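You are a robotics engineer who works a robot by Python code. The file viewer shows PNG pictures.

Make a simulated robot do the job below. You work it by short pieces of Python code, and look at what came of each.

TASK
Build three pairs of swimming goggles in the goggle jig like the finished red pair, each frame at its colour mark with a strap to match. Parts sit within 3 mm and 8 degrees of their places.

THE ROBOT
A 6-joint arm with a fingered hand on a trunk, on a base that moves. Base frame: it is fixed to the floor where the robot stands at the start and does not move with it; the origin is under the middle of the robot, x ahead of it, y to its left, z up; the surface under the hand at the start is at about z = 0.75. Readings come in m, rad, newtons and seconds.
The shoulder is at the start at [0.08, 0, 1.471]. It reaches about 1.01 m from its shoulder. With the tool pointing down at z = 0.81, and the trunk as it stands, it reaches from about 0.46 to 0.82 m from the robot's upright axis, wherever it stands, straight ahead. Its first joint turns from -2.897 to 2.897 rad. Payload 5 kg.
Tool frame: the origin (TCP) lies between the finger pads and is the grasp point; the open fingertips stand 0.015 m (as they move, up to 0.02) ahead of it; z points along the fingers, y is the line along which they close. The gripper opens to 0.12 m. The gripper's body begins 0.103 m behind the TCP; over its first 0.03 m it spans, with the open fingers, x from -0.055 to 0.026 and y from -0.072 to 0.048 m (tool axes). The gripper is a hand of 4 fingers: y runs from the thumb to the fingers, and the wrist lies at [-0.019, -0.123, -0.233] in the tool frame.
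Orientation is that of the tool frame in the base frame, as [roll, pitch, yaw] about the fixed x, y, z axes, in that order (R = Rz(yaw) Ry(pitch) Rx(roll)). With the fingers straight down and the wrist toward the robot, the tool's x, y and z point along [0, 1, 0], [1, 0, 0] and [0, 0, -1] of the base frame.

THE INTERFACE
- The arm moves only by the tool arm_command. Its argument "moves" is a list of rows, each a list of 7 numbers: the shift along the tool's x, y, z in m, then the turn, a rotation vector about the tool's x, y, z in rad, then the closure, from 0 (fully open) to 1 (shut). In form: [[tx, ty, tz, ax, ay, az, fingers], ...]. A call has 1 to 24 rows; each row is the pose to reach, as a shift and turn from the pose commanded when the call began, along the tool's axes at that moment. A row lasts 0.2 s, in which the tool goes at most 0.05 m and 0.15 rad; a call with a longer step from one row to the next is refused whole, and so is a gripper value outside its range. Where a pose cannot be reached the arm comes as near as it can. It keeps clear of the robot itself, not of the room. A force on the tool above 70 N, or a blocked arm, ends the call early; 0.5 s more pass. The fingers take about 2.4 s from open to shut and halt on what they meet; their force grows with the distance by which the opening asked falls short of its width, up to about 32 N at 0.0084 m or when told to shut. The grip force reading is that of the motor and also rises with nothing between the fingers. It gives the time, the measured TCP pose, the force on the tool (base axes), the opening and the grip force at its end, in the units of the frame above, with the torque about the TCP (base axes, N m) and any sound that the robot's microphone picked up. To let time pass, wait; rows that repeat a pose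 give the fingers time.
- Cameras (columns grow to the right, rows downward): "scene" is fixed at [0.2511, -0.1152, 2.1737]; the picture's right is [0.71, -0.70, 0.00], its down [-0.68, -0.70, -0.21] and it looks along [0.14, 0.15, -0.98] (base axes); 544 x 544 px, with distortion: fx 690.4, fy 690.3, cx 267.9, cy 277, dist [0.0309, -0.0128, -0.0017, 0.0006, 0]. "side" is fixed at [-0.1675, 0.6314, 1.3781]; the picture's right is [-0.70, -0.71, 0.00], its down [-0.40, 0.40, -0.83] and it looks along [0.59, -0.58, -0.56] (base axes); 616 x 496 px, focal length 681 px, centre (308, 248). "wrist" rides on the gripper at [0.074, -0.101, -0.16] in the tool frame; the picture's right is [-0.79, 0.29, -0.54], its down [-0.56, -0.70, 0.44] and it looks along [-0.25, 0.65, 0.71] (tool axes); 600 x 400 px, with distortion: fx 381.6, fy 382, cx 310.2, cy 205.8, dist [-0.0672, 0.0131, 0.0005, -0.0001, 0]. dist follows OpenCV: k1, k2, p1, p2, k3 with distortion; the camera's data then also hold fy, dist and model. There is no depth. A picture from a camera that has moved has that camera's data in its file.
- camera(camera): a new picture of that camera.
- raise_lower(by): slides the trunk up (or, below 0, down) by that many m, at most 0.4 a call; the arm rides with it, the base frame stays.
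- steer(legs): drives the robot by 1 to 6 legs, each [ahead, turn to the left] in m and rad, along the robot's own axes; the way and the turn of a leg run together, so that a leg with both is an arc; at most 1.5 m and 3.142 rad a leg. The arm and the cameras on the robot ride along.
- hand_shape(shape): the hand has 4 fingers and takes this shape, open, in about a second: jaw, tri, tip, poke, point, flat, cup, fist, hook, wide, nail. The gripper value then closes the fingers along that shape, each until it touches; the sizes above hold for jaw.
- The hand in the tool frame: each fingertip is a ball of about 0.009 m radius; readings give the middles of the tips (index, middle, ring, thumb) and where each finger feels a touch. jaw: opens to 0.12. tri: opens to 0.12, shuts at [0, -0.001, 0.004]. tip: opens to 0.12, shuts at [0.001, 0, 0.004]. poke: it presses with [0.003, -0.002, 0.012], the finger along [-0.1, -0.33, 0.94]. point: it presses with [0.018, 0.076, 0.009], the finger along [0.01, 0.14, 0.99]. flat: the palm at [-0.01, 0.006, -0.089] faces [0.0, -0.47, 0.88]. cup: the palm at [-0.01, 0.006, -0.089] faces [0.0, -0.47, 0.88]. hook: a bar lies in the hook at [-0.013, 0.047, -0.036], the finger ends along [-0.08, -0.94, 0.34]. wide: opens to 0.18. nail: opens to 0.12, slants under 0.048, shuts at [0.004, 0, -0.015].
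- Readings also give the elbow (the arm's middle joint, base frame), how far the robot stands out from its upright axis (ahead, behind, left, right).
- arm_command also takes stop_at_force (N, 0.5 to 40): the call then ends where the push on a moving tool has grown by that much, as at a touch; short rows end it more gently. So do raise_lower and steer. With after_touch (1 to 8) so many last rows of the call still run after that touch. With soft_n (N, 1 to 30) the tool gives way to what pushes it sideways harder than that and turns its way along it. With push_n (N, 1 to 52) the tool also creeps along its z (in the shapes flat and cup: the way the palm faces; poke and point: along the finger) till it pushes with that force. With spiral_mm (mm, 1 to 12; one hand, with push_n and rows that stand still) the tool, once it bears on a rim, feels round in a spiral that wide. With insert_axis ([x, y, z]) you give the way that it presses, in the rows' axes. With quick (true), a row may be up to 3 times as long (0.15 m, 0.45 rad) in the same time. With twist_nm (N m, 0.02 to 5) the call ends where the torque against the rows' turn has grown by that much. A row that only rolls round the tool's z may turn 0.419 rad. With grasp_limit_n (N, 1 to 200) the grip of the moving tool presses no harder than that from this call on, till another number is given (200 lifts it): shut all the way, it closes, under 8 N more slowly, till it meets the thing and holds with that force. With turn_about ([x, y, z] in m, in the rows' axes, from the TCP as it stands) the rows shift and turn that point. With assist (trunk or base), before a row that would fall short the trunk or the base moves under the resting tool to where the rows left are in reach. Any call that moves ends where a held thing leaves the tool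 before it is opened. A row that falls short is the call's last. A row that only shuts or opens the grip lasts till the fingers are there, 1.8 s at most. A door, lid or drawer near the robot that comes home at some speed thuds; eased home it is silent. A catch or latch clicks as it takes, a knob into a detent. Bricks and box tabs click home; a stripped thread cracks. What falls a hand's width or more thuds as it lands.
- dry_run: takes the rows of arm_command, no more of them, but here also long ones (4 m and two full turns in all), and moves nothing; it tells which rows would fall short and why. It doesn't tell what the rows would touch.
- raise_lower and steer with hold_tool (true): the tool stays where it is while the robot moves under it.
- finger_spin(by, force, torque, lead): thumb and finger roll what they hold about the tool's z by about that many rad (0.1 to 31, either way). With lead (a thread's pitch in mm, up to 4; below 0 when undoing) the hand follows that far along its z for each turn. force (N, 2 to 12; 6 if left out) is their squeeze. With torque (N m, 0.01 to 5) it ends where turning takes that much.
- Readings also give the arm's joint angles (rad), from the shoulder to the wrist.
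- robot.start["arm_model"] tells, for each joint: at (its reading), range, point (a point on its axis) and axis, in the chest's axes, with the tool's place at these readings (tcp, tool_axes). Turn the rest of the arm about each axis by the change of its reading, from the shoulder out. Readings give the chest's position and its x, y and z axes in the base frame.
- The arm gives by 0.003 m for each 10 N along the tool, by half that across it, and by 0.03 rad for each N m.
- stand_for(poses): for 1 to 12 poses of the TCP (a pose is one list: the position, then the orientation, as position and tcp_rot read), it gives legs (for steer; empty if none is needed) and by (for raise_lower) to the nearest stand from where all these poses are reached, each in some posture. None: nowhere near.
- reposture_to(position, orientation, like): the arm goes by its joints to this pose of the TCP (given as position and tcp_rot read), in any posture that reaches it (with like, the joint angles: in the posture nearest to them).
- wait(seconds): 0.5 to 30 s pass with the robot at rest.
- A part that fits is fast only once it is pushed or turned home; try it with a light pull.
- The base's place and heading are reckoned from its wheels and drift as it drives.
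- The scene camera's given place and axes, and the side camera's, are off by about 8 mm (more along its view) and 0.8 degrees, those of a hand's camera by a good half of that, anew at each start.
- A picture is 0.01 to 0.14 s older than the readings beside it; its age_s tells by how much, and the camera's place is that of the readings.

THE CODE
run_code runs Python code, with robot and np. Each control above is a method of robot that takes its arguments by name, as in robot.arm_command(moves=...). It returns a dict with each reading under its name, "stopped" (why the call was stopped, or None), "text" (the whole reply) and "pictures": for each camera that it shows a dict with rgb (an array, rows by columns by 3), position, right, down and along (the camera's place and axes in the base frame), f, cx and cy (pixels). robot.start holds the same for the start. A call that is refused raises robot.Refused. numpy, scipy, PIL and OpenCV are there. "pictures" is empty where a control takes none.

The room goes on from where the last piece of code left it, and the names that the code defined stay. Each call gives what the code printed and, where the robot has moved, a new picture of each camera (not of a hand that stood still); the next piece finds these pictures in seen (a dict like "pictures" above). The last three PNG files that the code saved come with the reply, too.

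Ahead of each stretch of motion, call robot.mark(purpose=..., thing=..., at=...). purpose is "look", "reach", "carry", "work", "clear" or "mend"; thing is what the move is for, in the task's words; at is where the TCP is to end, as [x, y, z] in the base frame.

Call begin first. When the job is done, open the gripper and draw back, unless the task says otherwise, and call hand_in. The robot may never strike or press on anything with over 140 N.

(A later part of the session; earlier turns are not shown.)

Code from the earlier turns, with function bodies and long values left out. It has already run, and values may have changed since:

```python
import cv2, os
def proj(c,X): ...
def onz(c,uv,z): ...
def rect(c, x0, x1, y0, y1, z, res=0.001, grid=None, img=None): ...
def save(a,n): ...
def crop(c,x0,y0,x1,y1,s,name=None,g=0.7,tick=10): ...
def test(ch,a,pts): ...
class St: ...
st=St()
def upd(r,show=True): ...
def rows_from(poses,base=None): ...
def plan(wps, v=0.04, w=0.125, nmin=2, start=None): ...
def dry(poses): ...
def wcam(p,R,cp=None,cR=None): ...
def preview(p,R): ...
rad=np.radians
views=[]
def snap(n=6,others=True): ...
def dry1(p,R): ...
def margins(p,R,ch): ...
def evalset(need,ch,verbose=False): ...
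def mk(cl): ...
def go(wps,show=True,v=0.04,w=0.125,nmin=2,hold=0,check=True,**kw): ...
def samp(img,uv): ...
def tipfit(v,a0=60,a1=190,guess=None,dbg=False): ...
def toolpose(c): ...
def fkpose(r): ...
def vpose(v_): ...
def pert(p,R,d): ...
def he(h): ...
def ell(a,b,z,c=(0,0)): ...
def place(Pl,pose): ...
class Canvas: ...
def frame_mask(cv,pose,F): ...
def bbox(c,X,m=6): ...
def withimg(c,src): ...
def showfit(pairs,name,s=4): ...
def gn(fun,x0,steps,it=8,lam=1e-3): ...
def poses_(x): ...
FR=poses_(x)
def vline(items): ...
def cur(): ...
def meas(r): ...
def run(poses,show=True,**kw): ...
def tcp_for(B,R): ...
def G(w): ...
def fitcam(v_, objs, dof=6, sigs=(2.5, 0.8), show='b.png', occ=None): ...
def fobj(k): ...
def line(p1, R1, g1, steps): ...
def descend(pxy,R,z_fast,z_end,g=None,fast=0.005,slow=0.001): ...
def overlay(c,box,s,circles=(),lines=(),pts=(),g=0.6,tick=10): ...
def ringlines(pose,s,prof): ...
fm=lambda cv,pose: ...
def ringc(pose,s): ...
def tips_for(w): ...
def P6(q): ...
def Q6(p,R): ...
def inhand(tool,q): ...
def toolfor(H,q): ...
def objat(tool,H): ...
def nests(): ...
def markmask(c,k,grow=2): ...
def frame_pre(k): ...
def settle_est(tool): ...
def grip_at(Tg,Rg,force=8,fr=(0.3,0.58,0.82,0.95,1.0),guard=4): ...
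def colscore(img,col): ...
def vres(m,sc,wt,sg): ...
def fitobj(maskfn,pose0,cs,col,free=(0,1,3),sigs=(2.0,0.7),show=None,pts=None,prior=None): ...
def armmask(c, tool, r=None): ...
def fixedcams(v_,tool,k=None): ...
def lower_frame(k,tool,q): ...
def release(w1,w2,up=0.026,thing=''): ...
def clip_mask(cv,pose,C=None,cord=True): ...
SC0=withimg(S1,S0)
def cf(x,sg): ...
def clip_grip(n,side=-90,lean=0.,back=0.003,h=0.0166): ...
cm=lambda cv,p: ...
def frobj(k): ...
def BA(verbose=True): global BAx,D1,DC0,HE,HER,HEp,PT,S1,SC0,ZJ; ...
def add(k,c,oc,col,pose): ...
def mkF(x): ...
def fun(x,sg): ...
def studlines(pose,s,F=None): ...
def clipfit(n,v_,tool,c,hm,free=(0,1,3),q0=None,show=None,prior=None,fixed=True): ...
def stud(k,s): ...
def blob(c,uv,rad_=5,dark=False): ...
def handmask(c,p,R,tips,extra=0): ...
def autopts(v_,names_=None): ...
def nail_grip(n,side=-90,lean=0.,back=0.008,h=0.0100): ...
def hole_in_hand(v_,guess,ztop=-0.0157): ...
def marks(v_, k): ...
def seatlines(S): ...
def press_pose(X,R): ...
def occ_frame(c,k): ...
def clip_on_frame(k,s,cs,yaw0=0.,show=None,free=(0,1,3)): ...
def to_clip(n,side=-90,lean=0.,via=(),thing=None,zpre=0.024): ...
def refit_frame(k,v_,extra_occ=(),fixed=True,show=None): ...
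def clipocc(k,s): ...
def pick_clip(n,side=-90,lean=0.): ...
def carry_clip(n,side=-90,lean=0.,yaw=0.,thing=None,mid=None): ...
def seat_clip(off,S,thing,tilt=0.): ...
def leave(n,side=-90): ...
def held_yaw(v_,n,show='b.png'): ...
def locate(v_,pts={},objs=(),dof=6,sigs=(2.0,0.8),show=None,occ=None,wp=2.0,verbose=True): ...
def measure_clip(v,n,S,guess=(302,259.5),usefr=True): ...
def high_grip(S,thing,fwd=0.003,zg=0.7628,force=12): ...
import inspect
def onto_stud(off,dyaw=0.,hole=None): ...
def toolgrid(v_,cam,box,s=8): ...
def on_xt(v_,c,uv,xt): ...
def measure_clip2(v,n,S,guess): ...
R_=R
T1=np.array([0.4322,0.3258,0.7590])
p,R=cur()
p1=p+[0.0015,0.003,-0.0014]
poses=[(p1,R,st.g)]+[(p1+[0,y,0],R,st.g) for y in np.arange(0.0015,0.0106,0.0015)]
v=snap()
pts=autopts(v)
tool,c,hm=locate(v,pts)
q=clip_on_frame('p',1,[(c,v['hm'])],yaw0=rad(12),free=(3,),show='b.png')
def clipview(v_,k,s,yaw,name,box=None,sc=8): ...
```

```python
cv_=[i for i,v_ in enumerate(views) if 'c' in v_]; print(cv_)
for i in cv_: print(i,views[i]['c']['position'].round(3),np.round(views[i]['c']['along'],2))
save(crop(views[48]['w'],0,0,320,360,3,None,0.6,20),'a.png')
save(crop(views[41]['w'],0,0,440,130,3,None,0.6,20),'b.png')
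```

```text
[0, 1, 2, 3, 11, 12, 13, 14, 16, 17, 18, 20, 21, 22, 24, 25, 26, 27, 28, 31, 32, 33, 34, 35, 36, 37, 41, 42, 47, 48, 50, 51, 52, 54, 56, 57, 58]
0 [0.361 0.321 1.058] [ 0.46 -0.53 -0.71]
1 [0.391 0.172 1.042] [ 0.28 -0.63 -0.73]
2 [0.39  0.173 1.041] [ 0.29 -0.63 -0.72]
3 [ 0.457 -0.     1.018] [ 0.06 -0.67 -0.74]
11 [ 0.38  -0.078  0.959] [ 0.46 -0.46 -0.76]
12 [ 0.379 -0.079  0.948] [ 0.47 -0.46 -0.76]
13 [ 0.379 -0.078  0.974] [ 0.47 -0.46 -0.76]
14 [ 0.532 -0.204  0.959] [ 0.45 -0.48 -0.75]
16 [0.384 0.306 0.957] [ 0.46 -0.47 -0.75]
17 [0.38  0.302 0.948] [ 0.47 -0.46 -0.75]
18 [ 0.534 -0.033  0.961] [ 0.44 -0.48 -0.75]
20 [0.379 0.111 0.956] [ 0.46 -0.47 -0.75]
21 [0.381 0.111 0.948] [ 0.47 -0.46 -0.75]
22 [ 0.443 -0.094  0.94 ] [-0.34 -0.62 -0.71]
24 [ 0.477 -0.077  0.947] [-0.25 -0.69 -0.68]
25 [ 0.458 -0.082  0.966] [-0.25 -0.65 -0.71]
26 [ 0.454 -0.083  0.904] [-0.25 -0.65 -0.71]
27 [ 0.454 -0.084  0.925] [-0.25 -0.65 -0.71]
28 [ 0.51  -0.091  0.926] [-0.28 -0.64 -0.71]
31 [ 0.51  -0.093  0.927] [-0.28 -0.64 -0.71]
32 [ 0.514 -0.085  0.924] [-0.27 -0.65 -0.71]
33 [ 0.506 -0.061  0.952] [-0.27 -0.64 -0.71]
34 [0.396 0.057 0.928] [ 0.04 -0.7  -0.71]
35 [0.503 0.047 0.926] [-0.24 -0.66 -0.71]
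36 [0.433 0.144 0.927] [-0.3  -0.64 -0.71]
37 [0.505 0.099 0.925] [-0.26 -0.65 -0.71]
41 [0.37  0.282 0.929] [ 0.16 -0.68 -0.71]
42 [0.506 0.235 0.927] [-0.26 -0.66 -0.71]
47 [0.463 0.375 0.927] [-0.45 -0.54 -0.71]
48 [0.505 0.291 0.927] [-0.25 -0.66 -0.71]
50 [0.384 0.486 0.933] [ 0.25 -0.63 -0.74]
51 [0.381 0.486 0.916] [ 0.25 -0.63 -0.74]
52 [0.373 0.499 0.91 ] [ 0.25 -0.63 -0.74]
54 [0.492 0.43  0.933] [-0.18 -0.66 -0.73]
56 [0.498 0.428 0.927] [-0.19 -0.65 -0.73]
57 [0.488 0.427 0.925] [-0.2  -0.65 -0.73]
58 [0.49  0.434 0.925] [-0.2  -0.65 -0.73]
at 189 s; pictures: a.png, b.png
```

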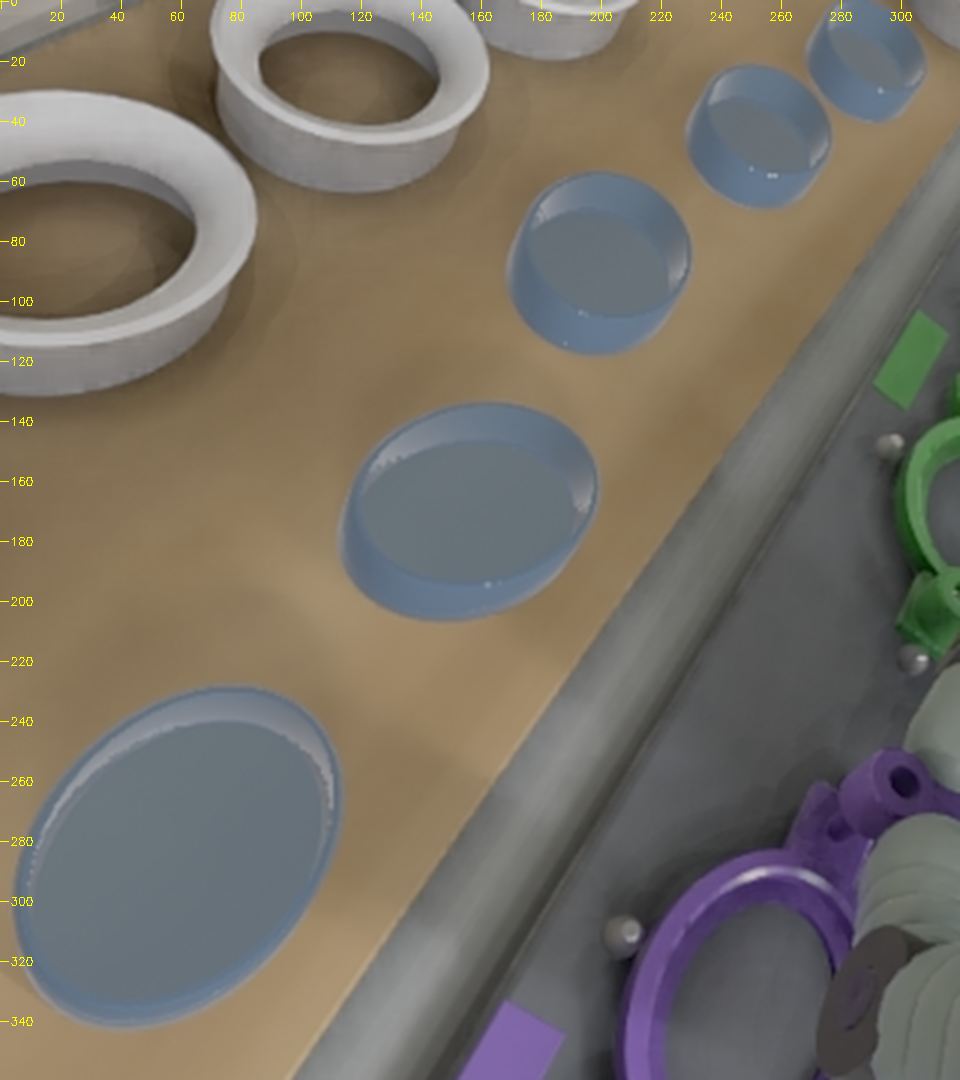

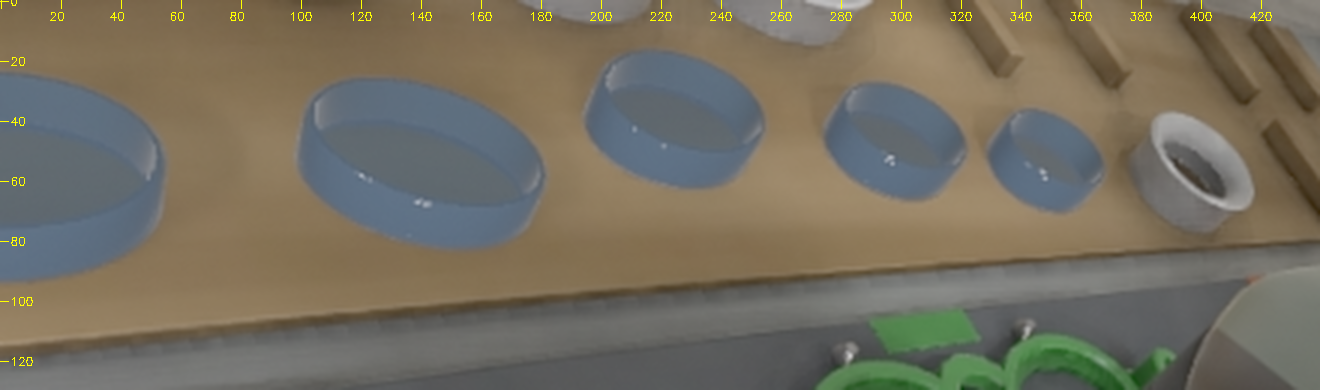

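```python
ZTR=0.7515
def lscore(c):
    f=c['rgbf']+6; s=f.sum(-1); return np.clip(((f[...,2]-f[...,0])/s+0.15)/0.20,0,1).astype(np.float32)
def lens_mask(cv,pose,L):
    return cv.poly(place(np.r_[ell(L['a0'],L['b0'],0),ell(L['a'],L['b'],L['c']),ell(L['a'],L['b'],L['h'])],pose))
LP={'a':0.022,'b':0.016,'a0':0.0215,'b0':0.0155,'c':0.001,'h':0.011}
LBOX=np.array([(x,y,z) for x in(-.018,.018) for y in(-.024,.024) for z in(0,.013)])
o=rect(SC0,0.48,0.65,-0.16,0.36,0.757,0.0004,0.02,img=np.clip(255*(SC0['rgbf']/255)**0.6,0,255).astype(np.uint8)); save(o,'a.png')
o=rect(views[1]['c'],0.48,0.65,-0.16,0.36,0.757,0.0004,0.02,img=np.clip(255*(views[1]['w']['rgbf']/255)**0.6,0,255).astype(np.uint8)); save(o,'b.png')
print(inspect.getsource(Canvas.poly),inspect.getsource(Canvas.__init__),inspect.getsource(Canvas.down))
```

```text
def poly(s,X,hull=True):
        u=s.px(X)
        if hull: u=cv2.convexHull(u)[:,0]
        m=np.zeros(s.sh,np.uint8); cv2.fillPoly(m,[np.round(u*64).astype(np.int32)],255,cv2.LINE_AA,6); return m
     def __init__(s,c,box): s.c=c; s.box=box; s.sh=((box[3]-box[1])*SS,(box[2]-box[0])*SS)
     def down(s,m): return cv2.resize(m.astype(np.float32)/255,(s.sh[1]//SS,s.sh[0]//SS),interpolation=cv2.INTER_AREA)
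at 189 s; pictures: a.png, b.png
```

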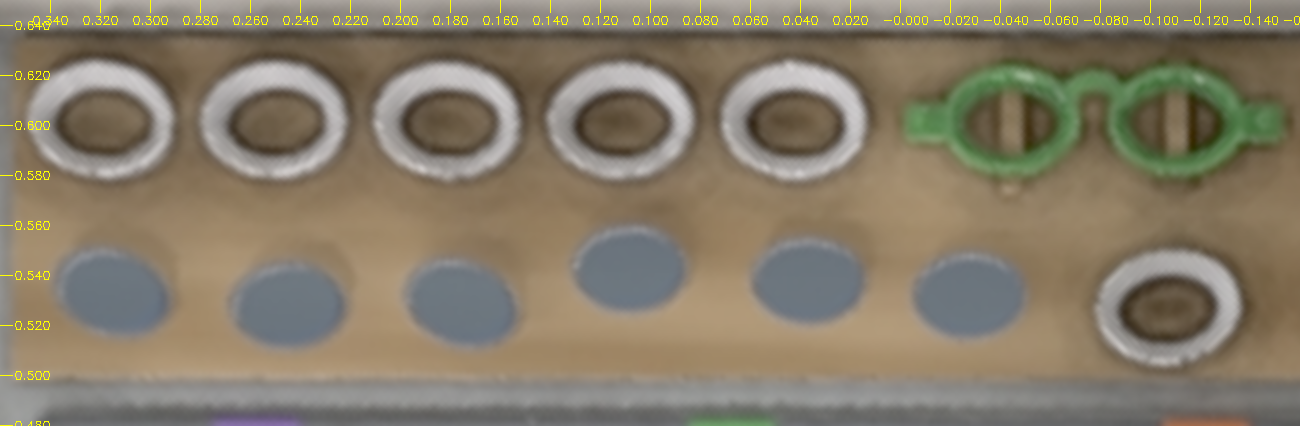

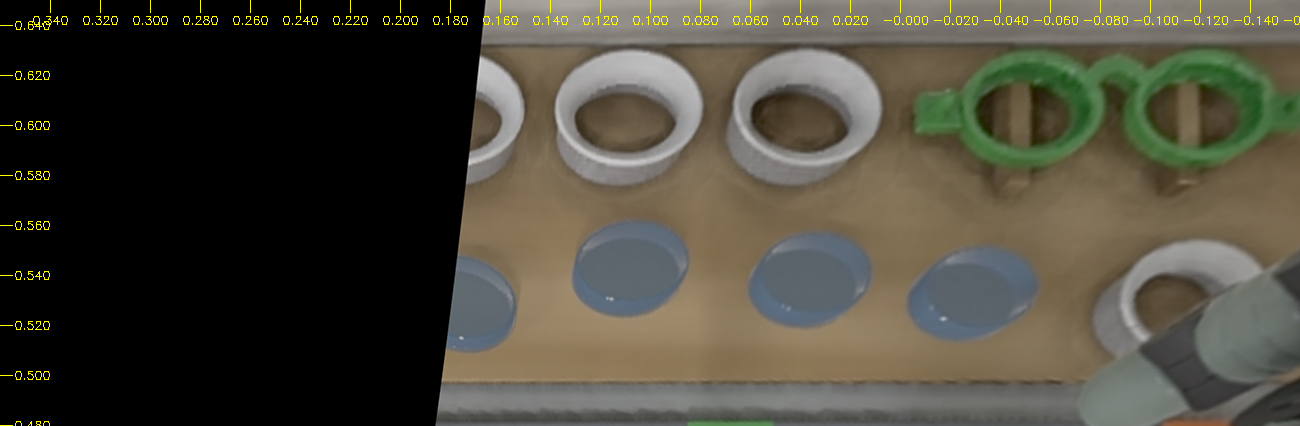

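```python
LN={0:[0.533,0.315,ZTR,rad(-15)],1:[0.528,0.244,ZTR,rad(5)],2:[0.529,0.175,ZTR,rad(-20)],3:[0.5425,0.108,ZTR,0],4:[0.5375,0.036,ZTR,0],5:[0.532,-0.028,ZTR,0]}
SL={0:[0.600,0.319,ZTR,rad(-5)],1:[0.600,0.250,ZTR,0],2:[0.600,0.181,ZTR,0],3:[0.600,0.111,ZTR,0],4:[0.600,0.042,ZTR,0],5:[0.526,-0.107,ZTR,rad(10)]}
use=[0,1,3,16,17,20,21,34,35,37,41,42,47,48,50,51,54]
def lens_items(i,use=use):
    out=[]
    for j in use:
        v_=views[j]; c=v_['c']; X=place(LBOX,LN[i])
        if ((X-c['position'])@c['along']).min()<0.05: continue
        u=proj(c,X)
        if u[:,0].min()<-5 or u[:,0].max()>605 or u[:,1].min()<-5 or u[:,1].max()>405 or np.linalg.norm(X.mean(0)-c['position'])>0.37: continue
        b=bbox(c,X,3); cv=Canvas(c,b); m=cv.down(lens_mask(cv,LN[i],LP))
        hm=v_['hm'] if 'hm' in v_ else handmask(None,None,None,v_['tips'])
        wt=cv2.dilate((m>0.5).astype(np.uint8),np.ones((11,11),np.uint8))*(1.-hm[b[1]:b[3],b[0]:b[2]])
        if (wt*m).sum()<0.7*m.sum(): continue
        if j in (50,51,54) and i==0: continue
        out.append((j,cv,lscore(c)[b[1]:b[3],b[0]:b[2]],wt))
    return out
def fit_lens(i,sigs=(1.5,0.7)):
    its=lens_items(i); x=np.array([LN[i][0],LN[i][1],LN[i][3]])
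    f=lambda x,sg:np.concatenate([vres(cv.down(lens_mask(cv,[x[0],x[1],ZTR,x[2]],LP)),sc,wt,sg) for j,cv,sc,wt in its])
    for sg in sigs: x,c_=gn(lambda x:f(x,sg),x,[.0003,.0003,.02],5)
    LN[i]=[x[0],x[1],ZTR,x[2]]; return its,c_
import time; t0=time.time()
for i in LN:
    its,c_=fit_lens(i); print(i,np.round(LN[i][:2],4),np.degrees(LN[i][3]).round(1),[t[0] for t in its],round(c_,1))
allits={i:lens_items(i) for i in LN}
def fL(x,sg=0.7):
    L={'a':x[0],'b':x[1],'h':x[2],'a0':x[0]-.0005,'b0':x[1]-.0005,'c':.0008}
    return np.concatenate([vres(cv.down(lens_mask(cv,LN[i],L)),sc,wt,sg) for i in LN for j,cv,sc,wt in allits[i]])
x,c_=gn(fL,[LP['a'],LP['b'],LP['h']],[.0002]*3,4); print(x,c_,time.time()-t0)
LP={'a':x[0],'b':x[1],'h':x[2],'a0':x[0]-.0005,'b0':x[1]-.0005,'c':.0008}
```

```text
0 [0.533  0.3158] -14.2 [0, 16, 17] 11.5
1 [0.5279 0.2449] 7.2 [0, 16, 17, 50, 51, 54] 63.3
2 [0.5291 0.1755] -16.4 [16, 17, 41, 48, 54] 96.1
3 [0.5427 0.1085] 5.0 [1, 20, 21, 41, 42, 48] 221.3
4 [0.5381 0.0368] 1.8 [1, 20, 21, 41, 42, 48] 169.7
5 [ 0.5322 -0.0277] 3.8 [20, 21, 35, 37, 42] 129.2
[0.0224 0.0164 0.0114] 568.0840431572703 2.050128221511841
at 189 s; pictures: none, as the robot has not moved
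```

```python
prs=[]
for i in LN:
    its,c_=fit_lens(i,(0.7,)); print(i,np.round(LN[i][:2],4),np.degrees(LN[i][3]).round(1),[t[0] for t in its],round(c_,1))
    for j,cv,sc,wt in its:
        x,_=gn(lambda x:vres(cv.down(lens_mask(cv,[x[0],x[1],ZTR,x[2]],LP)),sc,wt,0.7),[LN[i][0],LN[i][1],LN[i][3]],[.0003,.0003,.02],4)
        print('    ',j,((x[:2]-LN[i][:2])*1000).round(1),np.degrees(x[2]).round(1))
        if i in(2,3): prs.append((cv,lens_mask(cv,LN[i],LP)))
showfit(prs,'a.png')
```

```text
0 [0.5328 0.3157] -14.1 [0, 16, 17] 8.8
     0 [-0.1 -0.3] -14.5
     16 [0.1 0.1] -14.4
     17 [0. 0.] -14.2
1 [0.5278 0.245 ] 7.3 [0, 16, 17, 50, 51, 54] 46.1
     0 [-0.3 -0. ] 7.1
     16 [0.  0.4] 6.9
     17 [-0.1  0.2] 6.8
     50 [ 0.2 -0.8] 7.6
     51 [ 0.6 -1.2] 7.2
     54 [ 0.  -0.4] 7.6
2 [0.529  0.1756] -16.3 [16, 17, 41, 48, 54] 72.1
     16 [0.1 0.4] -16.1
     17 [-0.1  0.1] -15.9
     41 [0.6 0.1] -16.9
     48 [-0.3 -0.2] -16.8
     54 [ 0.1 -0.8] -16.2
3 [0.5426 0.1086] 5.1 [1, 20, 21, 41, 42, 48] 184.4
     1 [-0.4 -0. ] 4.9
     20 [-0.2  0.7] 5.1
     21 [-0.4  0.3] 5.3
     41 [ 0.6 -0.2] 4.3
     42 [ 0.6 -0.7] 4.5
     48 [-0.4 -0.8] 4.7
4 [0.538  0.0369] 1.8 [1, 20, 21, 41, 42, 48] 155.7
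     1 [-0.3  0. ] 1.5
     20 [0.  0.5] 1.4
     21 [-0.3  0.3] 1.3
     41 [0.4 0.2] 1.7
     42 [ 0.5 -1.2] 1.8
     48 [-0.7 -0.6] 1.5
5 [ 0.5322 -0.0276] 4.0 [20, 21, 35, 37, 42] 91.6
     20 [0.3 0.2] 4.5
     21 [-0.1  0.3] 4.2
     35 [-0.1  0.2] 3.6
     37 [ 0.  -0.4] 4.2
     42 [ 0.5 -1.7] 4.7
at 189 s; pictures: a.png
```

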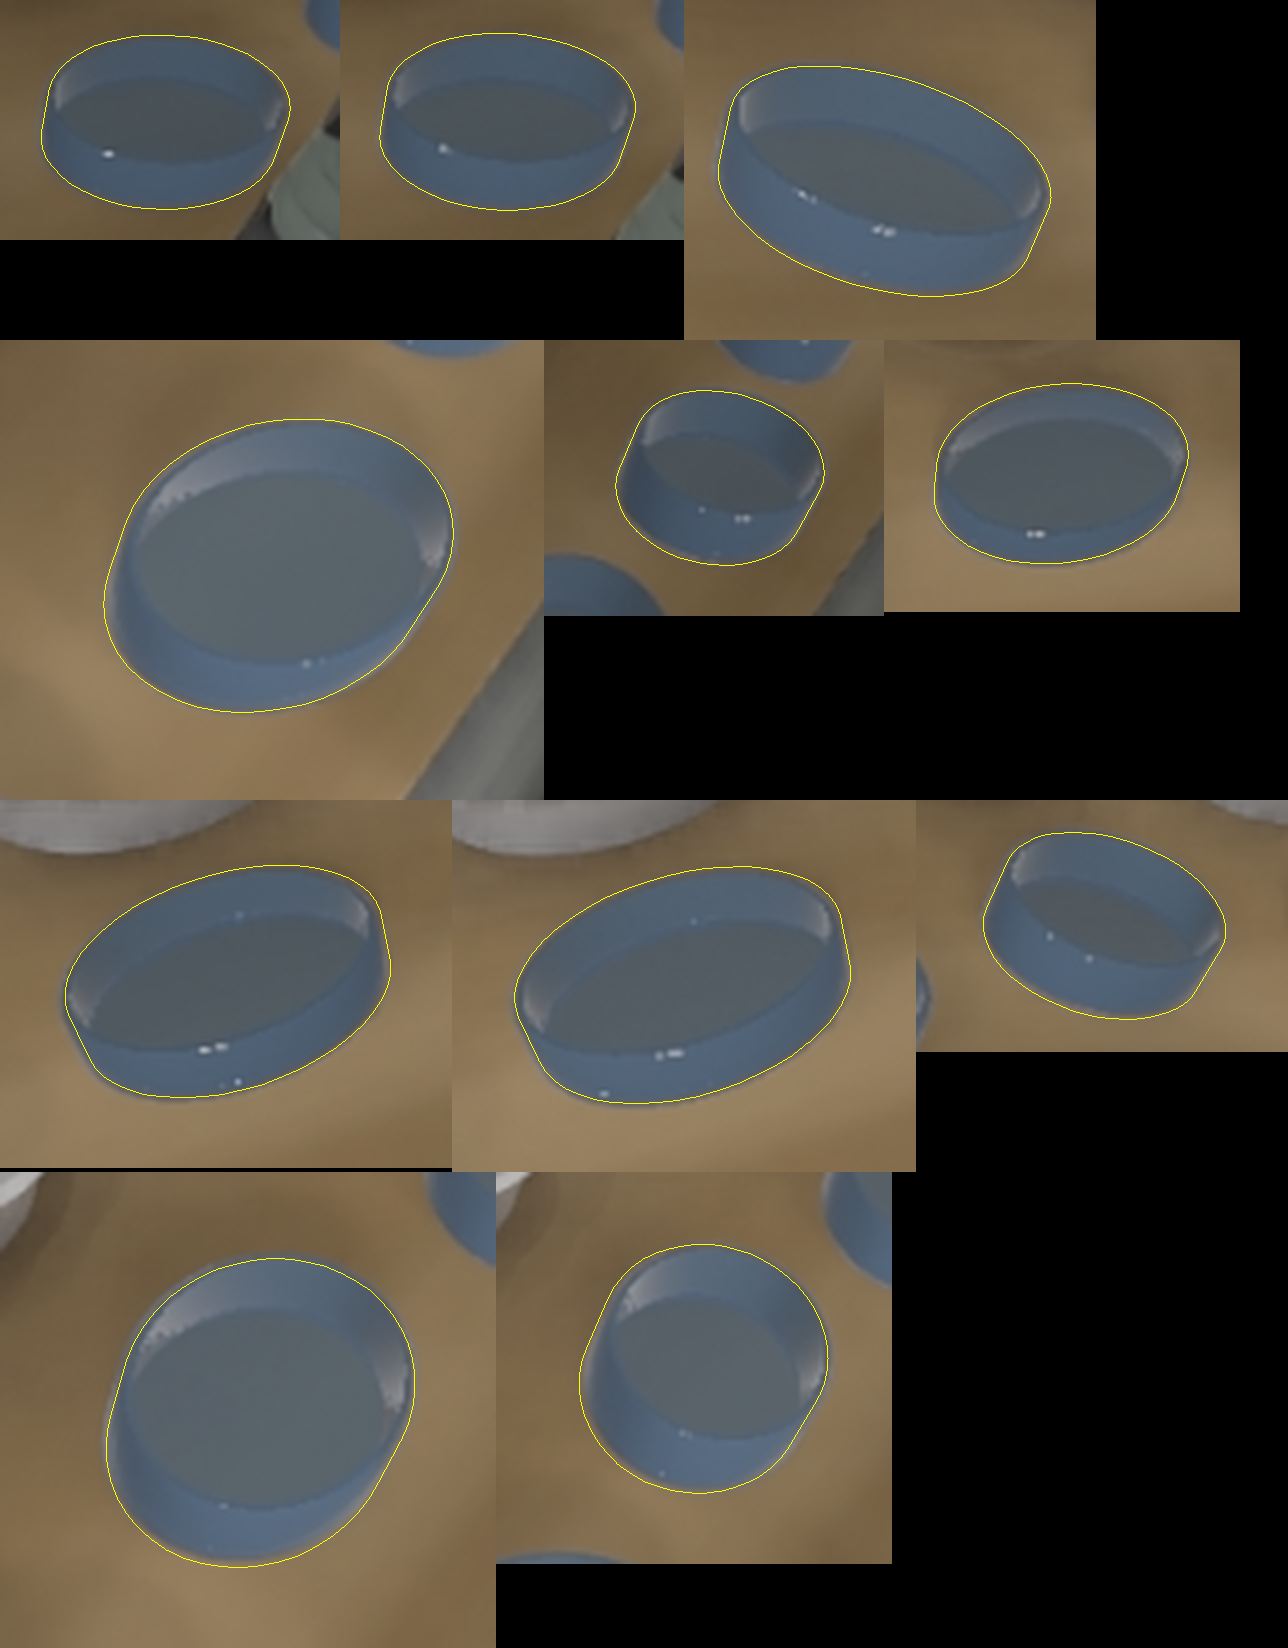

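```python
def objcrop(c,X,sc=None,m=6,W=480):
    b=bbox(c,X,m); 
    if b[2]-b[0]<20 or b[3]-b[1]<20: return None
    s=W/max(b[2]-b[0],b[3]-b[1]); o=crop(c,*b,s,None,0.75,0); return np.pad(o,((0,W+2-o.shape[0]),(0,W+2-o.shape[1]),(0,0)))
SBOX=np.array([(x,y,z) for x in(-.025,.025) for y in(-.03,.03) for z in(0,.02)])
ims=[objcrop(views[j]['c'],place(SBOX,SL[i])) for j,i in [(35,5),(37,5),(42,3),(48,3),(17,0),(21,3)]]
ims=[i for i in ims if i is not None]
while len(ims)<6: ims.append(np.zeros_like(ims[0]))
save(np.vstack([np.hstack(ims[:3]),np.hstack(ims[3:])]),'a.png')
SB2=np.array([(x,y,z) for x in(0.405,.46) for y in(-.385,-.23) for z in(.751,.78)])
ims=[objcrop(views[j]['c'],SB2,W=700) for j in (22,26,28,32)]
ims=[i for i in ims if i is not None]
while len(ims)<4: ims.append(np.zeros_like(ims[0]))
save(np.vstack([np.hstack(ims[:2]),np.hstack(ims[2:])]),'b.png')
```

```text
at 189 s; pictures: a.png, b.png
```

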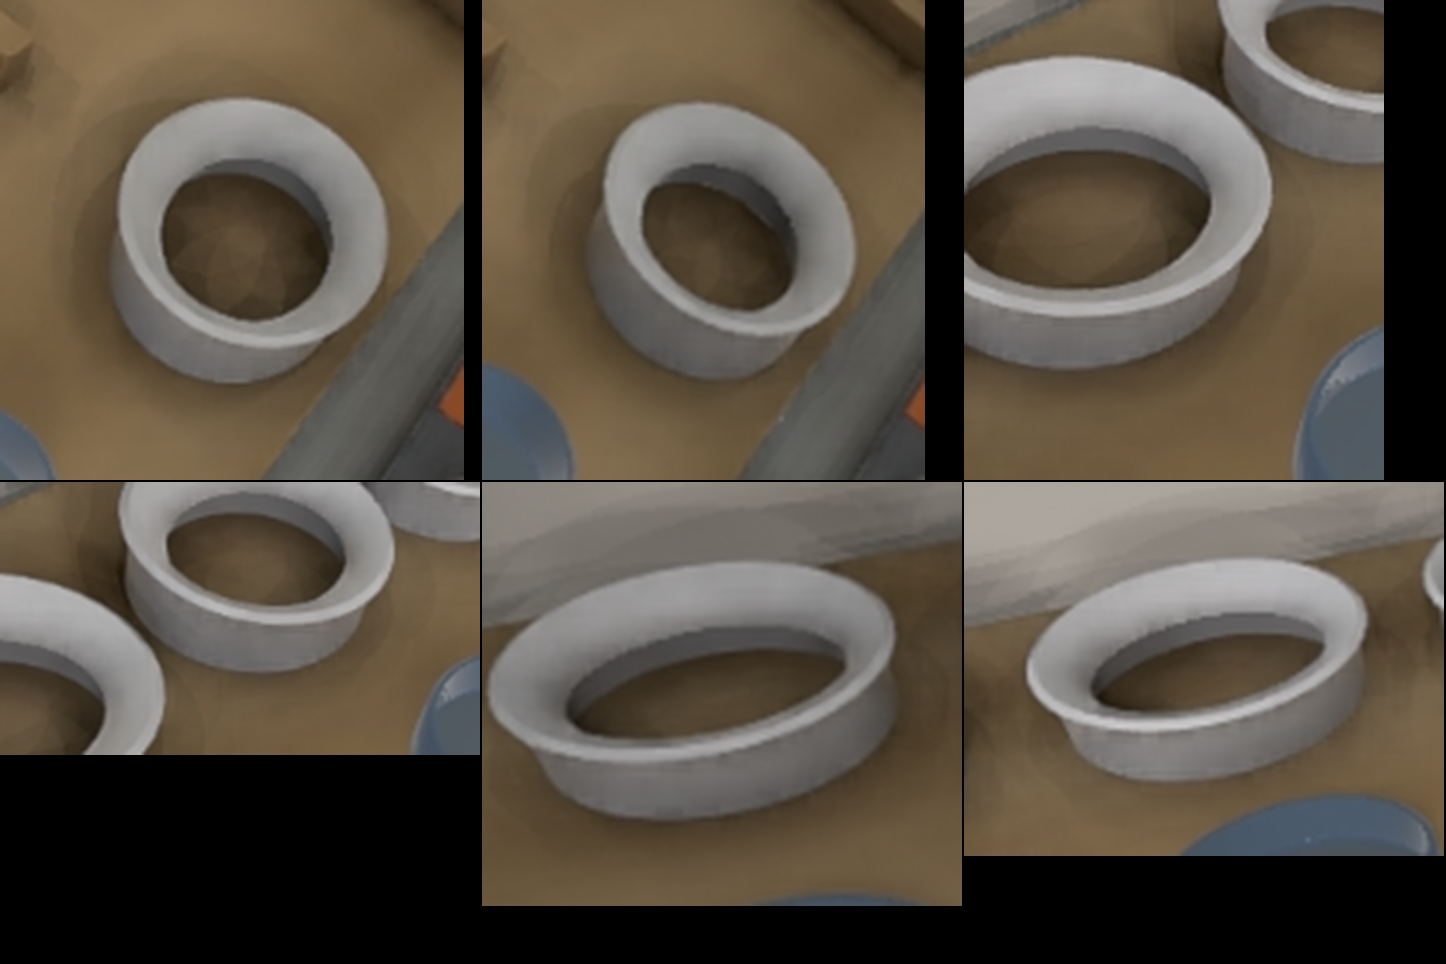

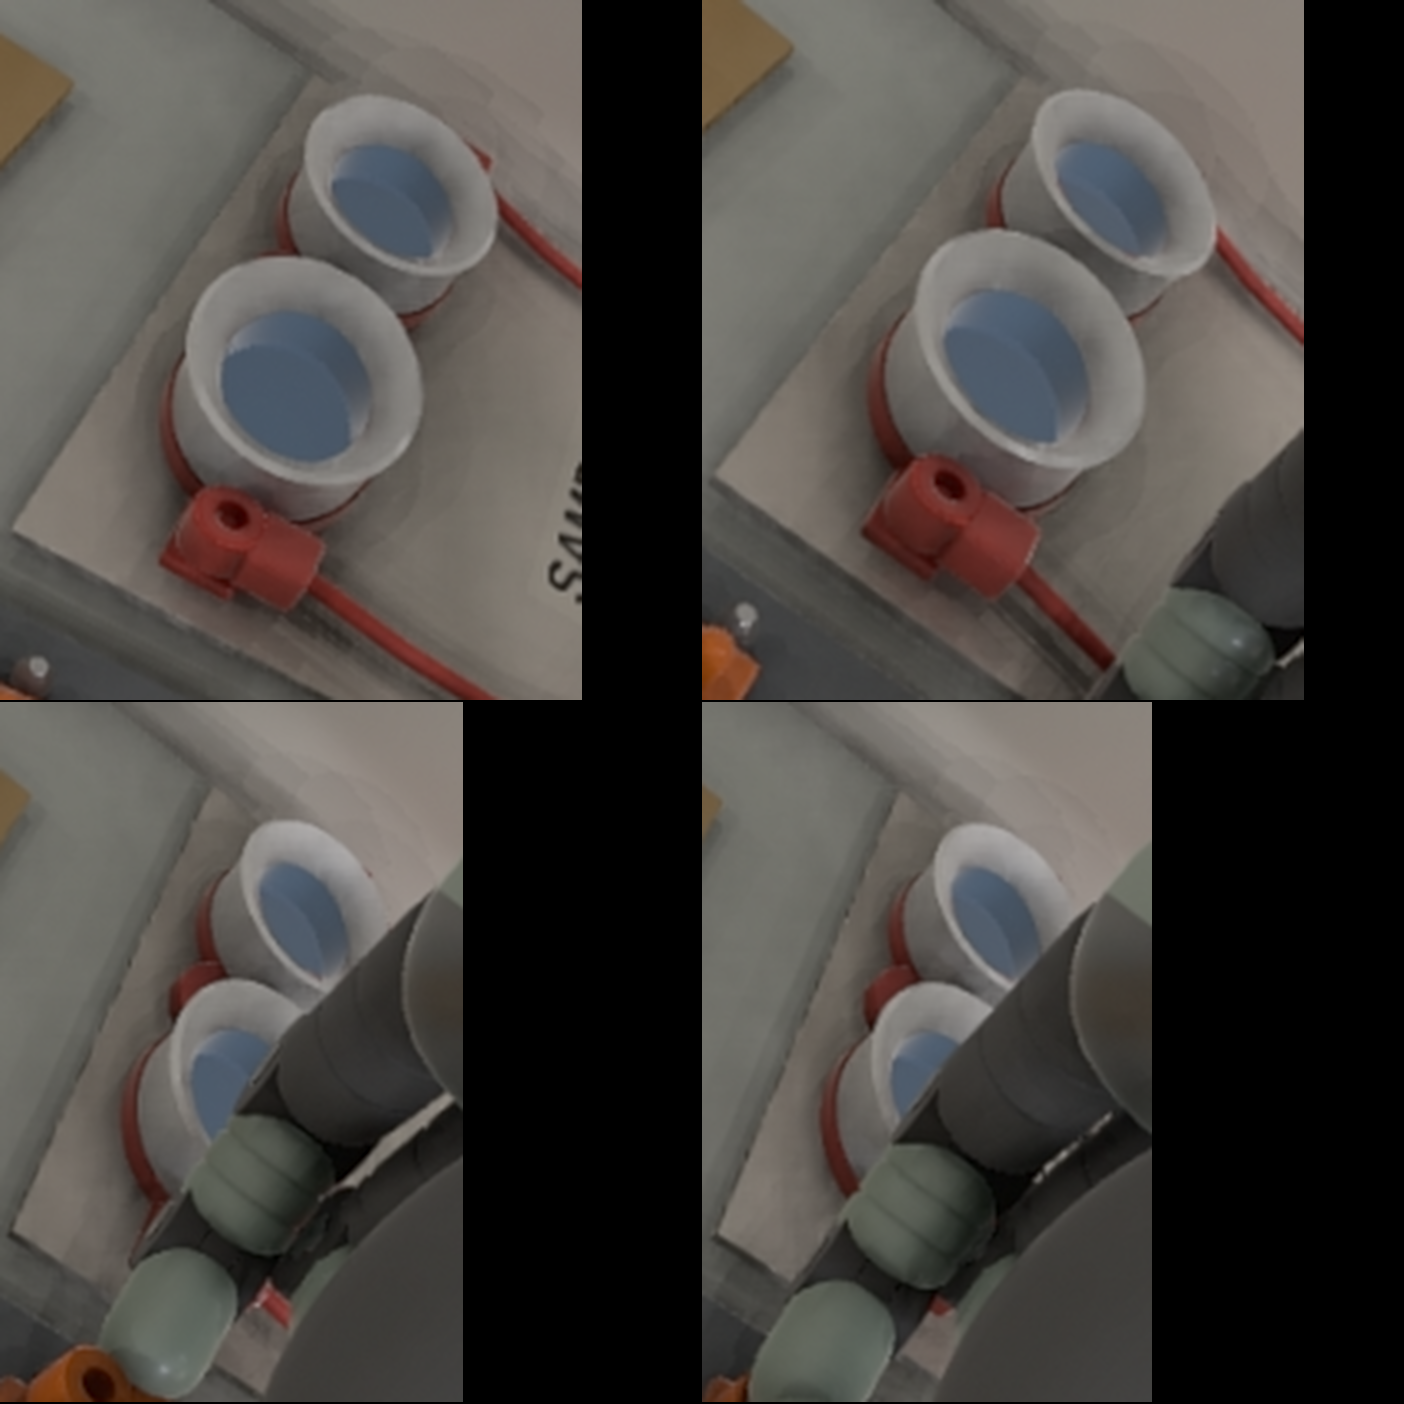

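```python
def seal_mask(cv,pose,Q=None):
    Q=SP if Q is None else Q; T=lambda X:place(X,pose)
    m=cv.poly(T(np.r_[ell(Q['a0'],Q['b0'],0),ell(Q['a0'],Q['b0'],Q['h']-0.005)]))
    m=np.maximum(m,cv.poly(T(np.r_[ell(Q['a0'],Q['b0'],Q['h']-0.005),ell(Q['a'],Q['b'],Q['h']-0.0012),ell(Q['a']-.0005,Q['b']-.0005,Q['h'])])))
    hole=np.minimum(cv.poly(T(ell(Q['al'],Q['bl'],Q['hl']))),cv.poly(T(ell(Q['ai'],Q['bi'],0))))
    hole=np.minimum(hole,cv.poly(T(ell(Q['a']-.0015,Q['b']-.0015,Q['h']))))
    return np.minimum(m,255-hole)
SP={'a0':.026,'b0':.020,'a':.029,'b':.023,'h':.017,'al':.020,'bl':.014,'hl':.008,'ai':.0232,'bi':.0172}
def sscore(c):
    f=c['rgbf']+6; s=f.sum(-1); return np.clip(((f[...,2]-f[...,0])/s+0.15)/0.14,0,1).astype(np.float32)
def traymask(c,b):
    uu,vv=np.meshgrid(np.arange(b[0],b[2]),np.arange(b[1],b[3])); X=onz(c,np.c_[uu.ravel(),vv.ravel()].astype(float),ZTR).reshape(uu.shape+(3,))
    return ((X[...,0]>0.503)&(X[...,0]<0.629)&(X[...,1]<0.343)).astype(np.float32)
useS=[0,1,3,16,17,20,21,34,35,37,42,48]
def seal_items(i,use=useS):
    out=[]
    for j in use:
        v_=views[j]; c=v_['c']; X=place(SBOX,SL[i])
        if ((X-c['position'])@c['along']).min()<0.05: continue
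        u=proj(c,X).mean(0)
        if u[0]<15 or u[0]>585 or u[1]<10 or u[1]>390 or np.linalg.norm(X.mean(0)-c['position'])>0.42: continue
        b=bbox(c,X,3); cv=Canvas(c,b); m=cv.down(seal_mask(cv,SL[i]))
        hm=v_['hm'] if 'hm' in v_ else handmask(None,None,None,v_['tips'])
        oth=np.zeros_like(m)
        for k in SL:
            if k!=i and abs(SL[k][1]-SL[i][1])<0.1: oth=np.maximum(oth,cv.down(seal_mask(cv,SL[k])))
        for k in LN:
            if abs(LN[k][1]-SL[i][1])<0.1: oth=np.maximum(oth,cv.down(lens_mask(cv,LN[k],LP)))
        wt=cv2.dilate((m>0.5).astype(np.uint8),np.ones((11,11),np.uint8))*(1.-hm[b[1]:b[3],b[0]:b[2]])*traymask(c,b)*(1-cv2.dilate((oth>0.3).astype(np.uint8),np.ones((5,5),np.uint8)))
        if (wt*m).sum()<0.35*m.sum(): continue
        out.append((j,cv,sscore(c)[b[1]:b[3],b[0]:b[2]],wt))
    return out
def fit_seal(i,sigs=(2.0,0.7)):
    its=seal_items(i); x=np.array([SL[i][0],SL[i][1],SL[i][3]])
    f=lambda x,sg:np.concatenate([vres(cv.down(seal_mask(cv,[x[0],x[1],ZTR,x[2]])),sc,wt,sg) for j,cv,sc,wt in its])
    for sg in sigs: x,c_=gn(lambda x:f(x,sg),x,[.0003,.0003,.02],5)
    SL[i]=[x[0],x[1],ZTR,x[2]]; return its,c_
keys=['a0','b0','a','b','h','al','bl','hl','ai','bi']
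for it in range(3):
    allits={}
    for i in SL: allits[i],c_=fit_seal(i,(2.0,0.7) if it==0 else (0.7,))
    x0=np.array([SP[k] for k in keys])
    def fS(x,sg=0.8):
        Q=dict(zip(keys,x)); return np.concatenate([vres(cv.down(seal_mask(cv,SL[i],Q)),sc,wt,sg) for i in SL for j,cv,sc,wt in allits[i]]+[(x-x0)/0.002])
    x,c_=gn(fS,x0,[.0002]*len(keys),3); SP=dict(zip(keys,x)); print(x,c_)
prs=[]
for i in SL:
    its,c_=fit_seal(i,(0.7,)); print(i,np.round(SL[i][:2],4),np.degrees(SL[i][3]).round(1),[t[0] for t in its],round(c_,1))
    if i in (0,3,5): prs+=[(cv,seal_mask(cv,SL[i])) for j,cv,sc,wt in its]
showfit(prs,'a.png')
```

```text
[0.0256 0.0199 0.0279 0.0225 0.0163 0.0203 0.0144 0.0098 0.0241 0.0177] 1181.6321509503646
[0.0254 0.0197 0.028  0.0224 0.0163 0.0205 0.0145 0.0105 0.0244 0.0178] 1030.7645144509788
[0.0254 0.0197 0.0282 0.0224 0.0161 0.0204 0.0146 0.0111 0.0244 0.0179] 927.9745352114177
0 [0.6002 0.3181] -2.7 [0, 16, 17] 51.8
1 [0.6003 0.249 ] 3.0 [0, 16, 17] 44.7
2 [0.6007 0.18  ] -3.7 [0, 16, 17] 49.0
3 [0.6003 0.1108] 4.6 [1, 16, 17, 20, 21, 42, 48] 394.8
4 [0.6006 0.0418] -2.9 [1, 16, 17, 20, 21, 42] 205.3
5 [ 0.5258 -0.1073] 6.0 [1, 3, 34, 35, 37] 204.8
at 189 s; pictures: none, as the robot has not moved
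```

```python
showfit(prs[:9],'a.png')
# sample: fit seal pose incl. z by colour (bright & unsaturated) is weak; overlay instead
def sample_lines(x,y,t,z0=0.7513,dz=0.006):
    L=[]
    for s in (1,-1):
        c0=(0,s*.033)
        L+=[place(ell(.0273,.0212,0,c0),[x,y,z0,t]),place(ell(SP['a0'],SP['b0'],dz,c0),[x,y,z0,t]),place(ell(SP['a'],SP['b'],dz+SP['h']-.0008,c0),[x,y,z0,t]),place(ell(LP['a'],LP['b'],0.0015+LP['h'],c0),[x,y,z0,t])]
    return L
ims=[]
for j in (22,26):
    c=views[j]['c']; b=bbox(c,SB2,6); ims.append(overlay(c,b,6,(),sample_lines(0.4315,-0.3095,0),g=0.7))
h=max(i.shape[0] for i in ims); save(np.hstack([np.pad(i,((0,h-i.shape[0]),(0,0),(0,0))) for i in ims]),'b.png')
```

```text
at 189 s; pictures: a.png
```

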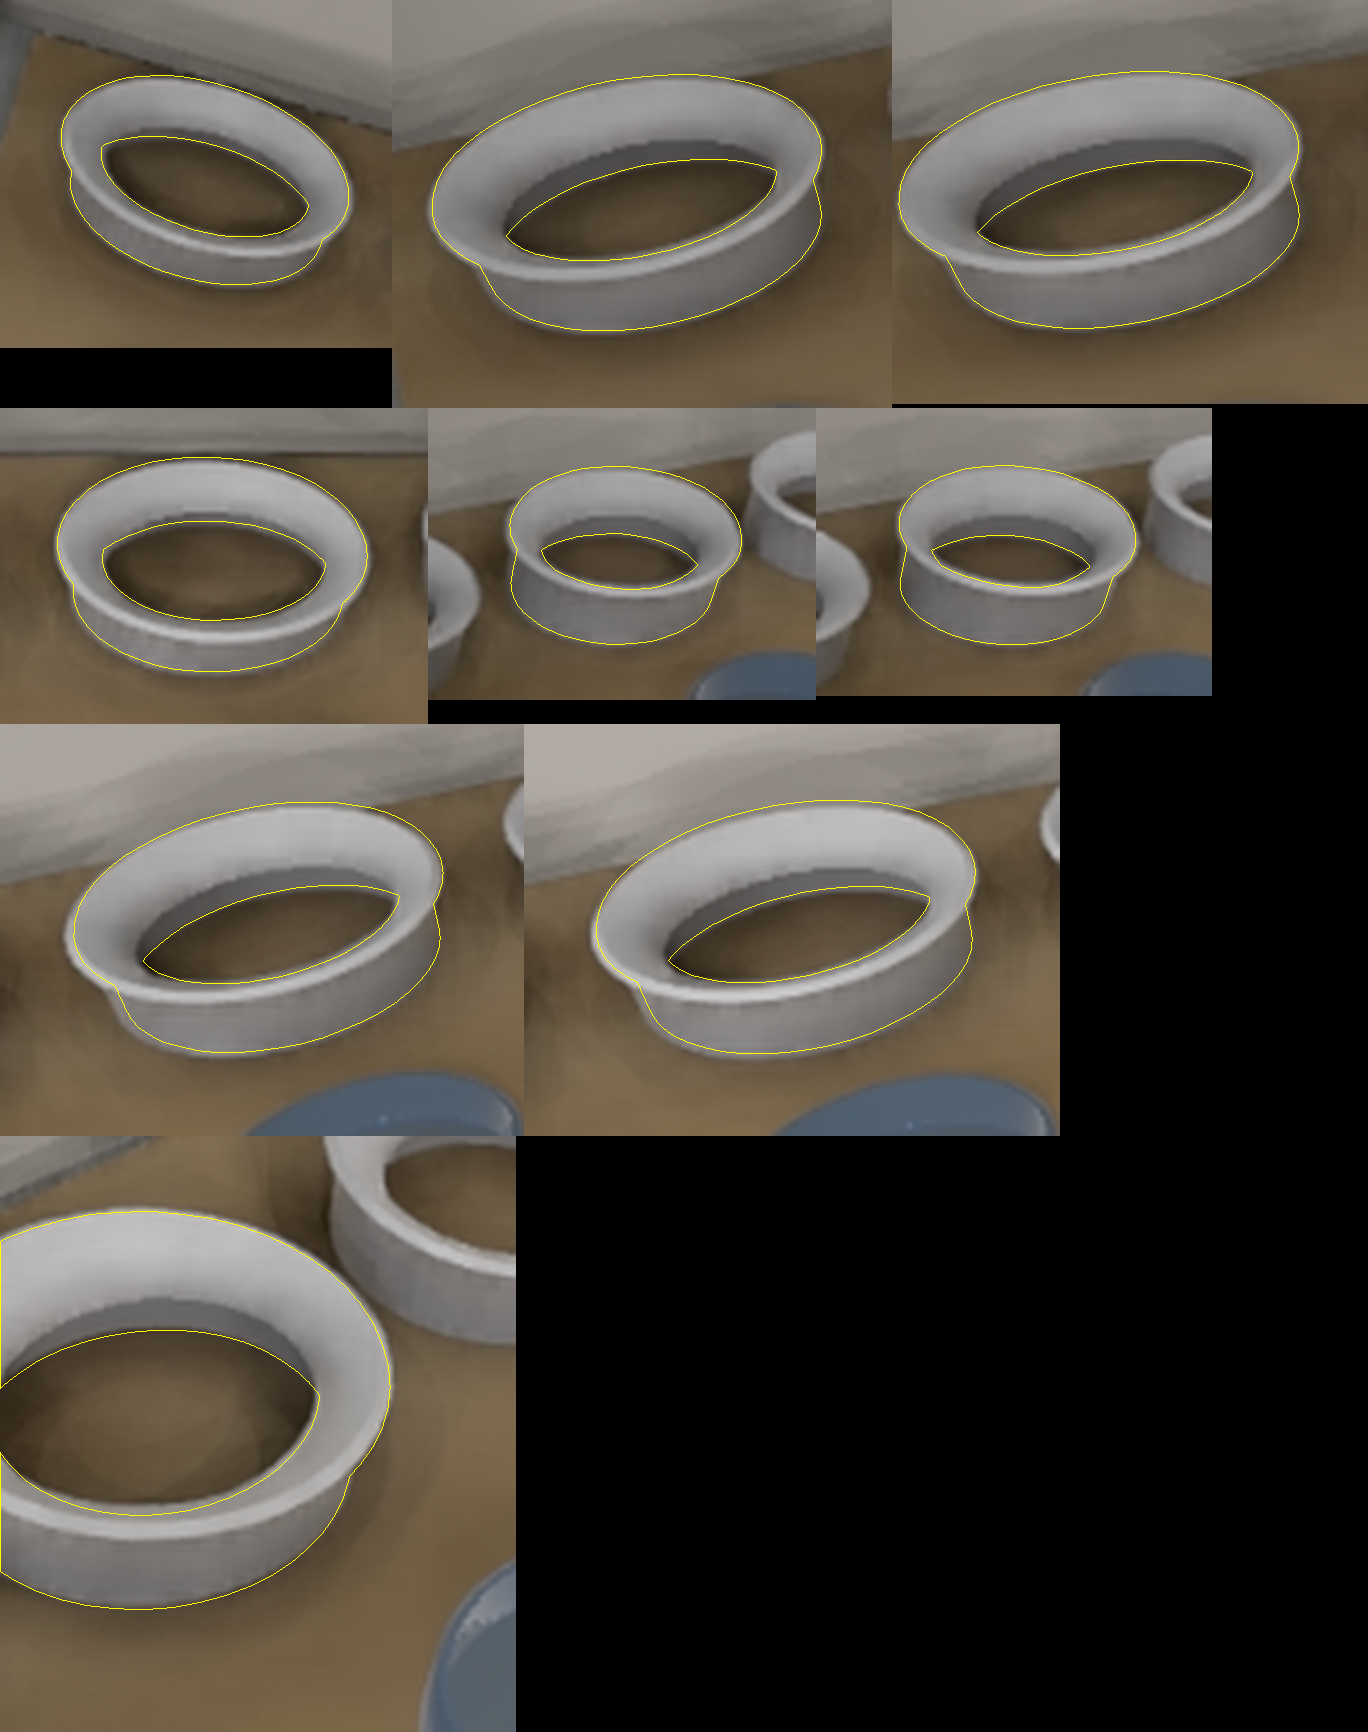

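```python
print([i.shape for i in ims])
ims=[]
for j in (22,26):
    c=views[j]['c']; b=[int(x) for x in bbox(c,SB2,6)]; ims.append(overlay(c,b,4,(),sample_lines(0.4315,-0.3095,0),g=0.7))
h=max(i.shape[0] for i in ims); save(np.hstack([np.pad(i,((0,h-i.shape[0]),(0,0),(0,0))) for i in ims]),'c.png')
```

```text
[(1242, 1032, 3), (1194, 1026, 3)]
at 189 s; pictures: c.png
```

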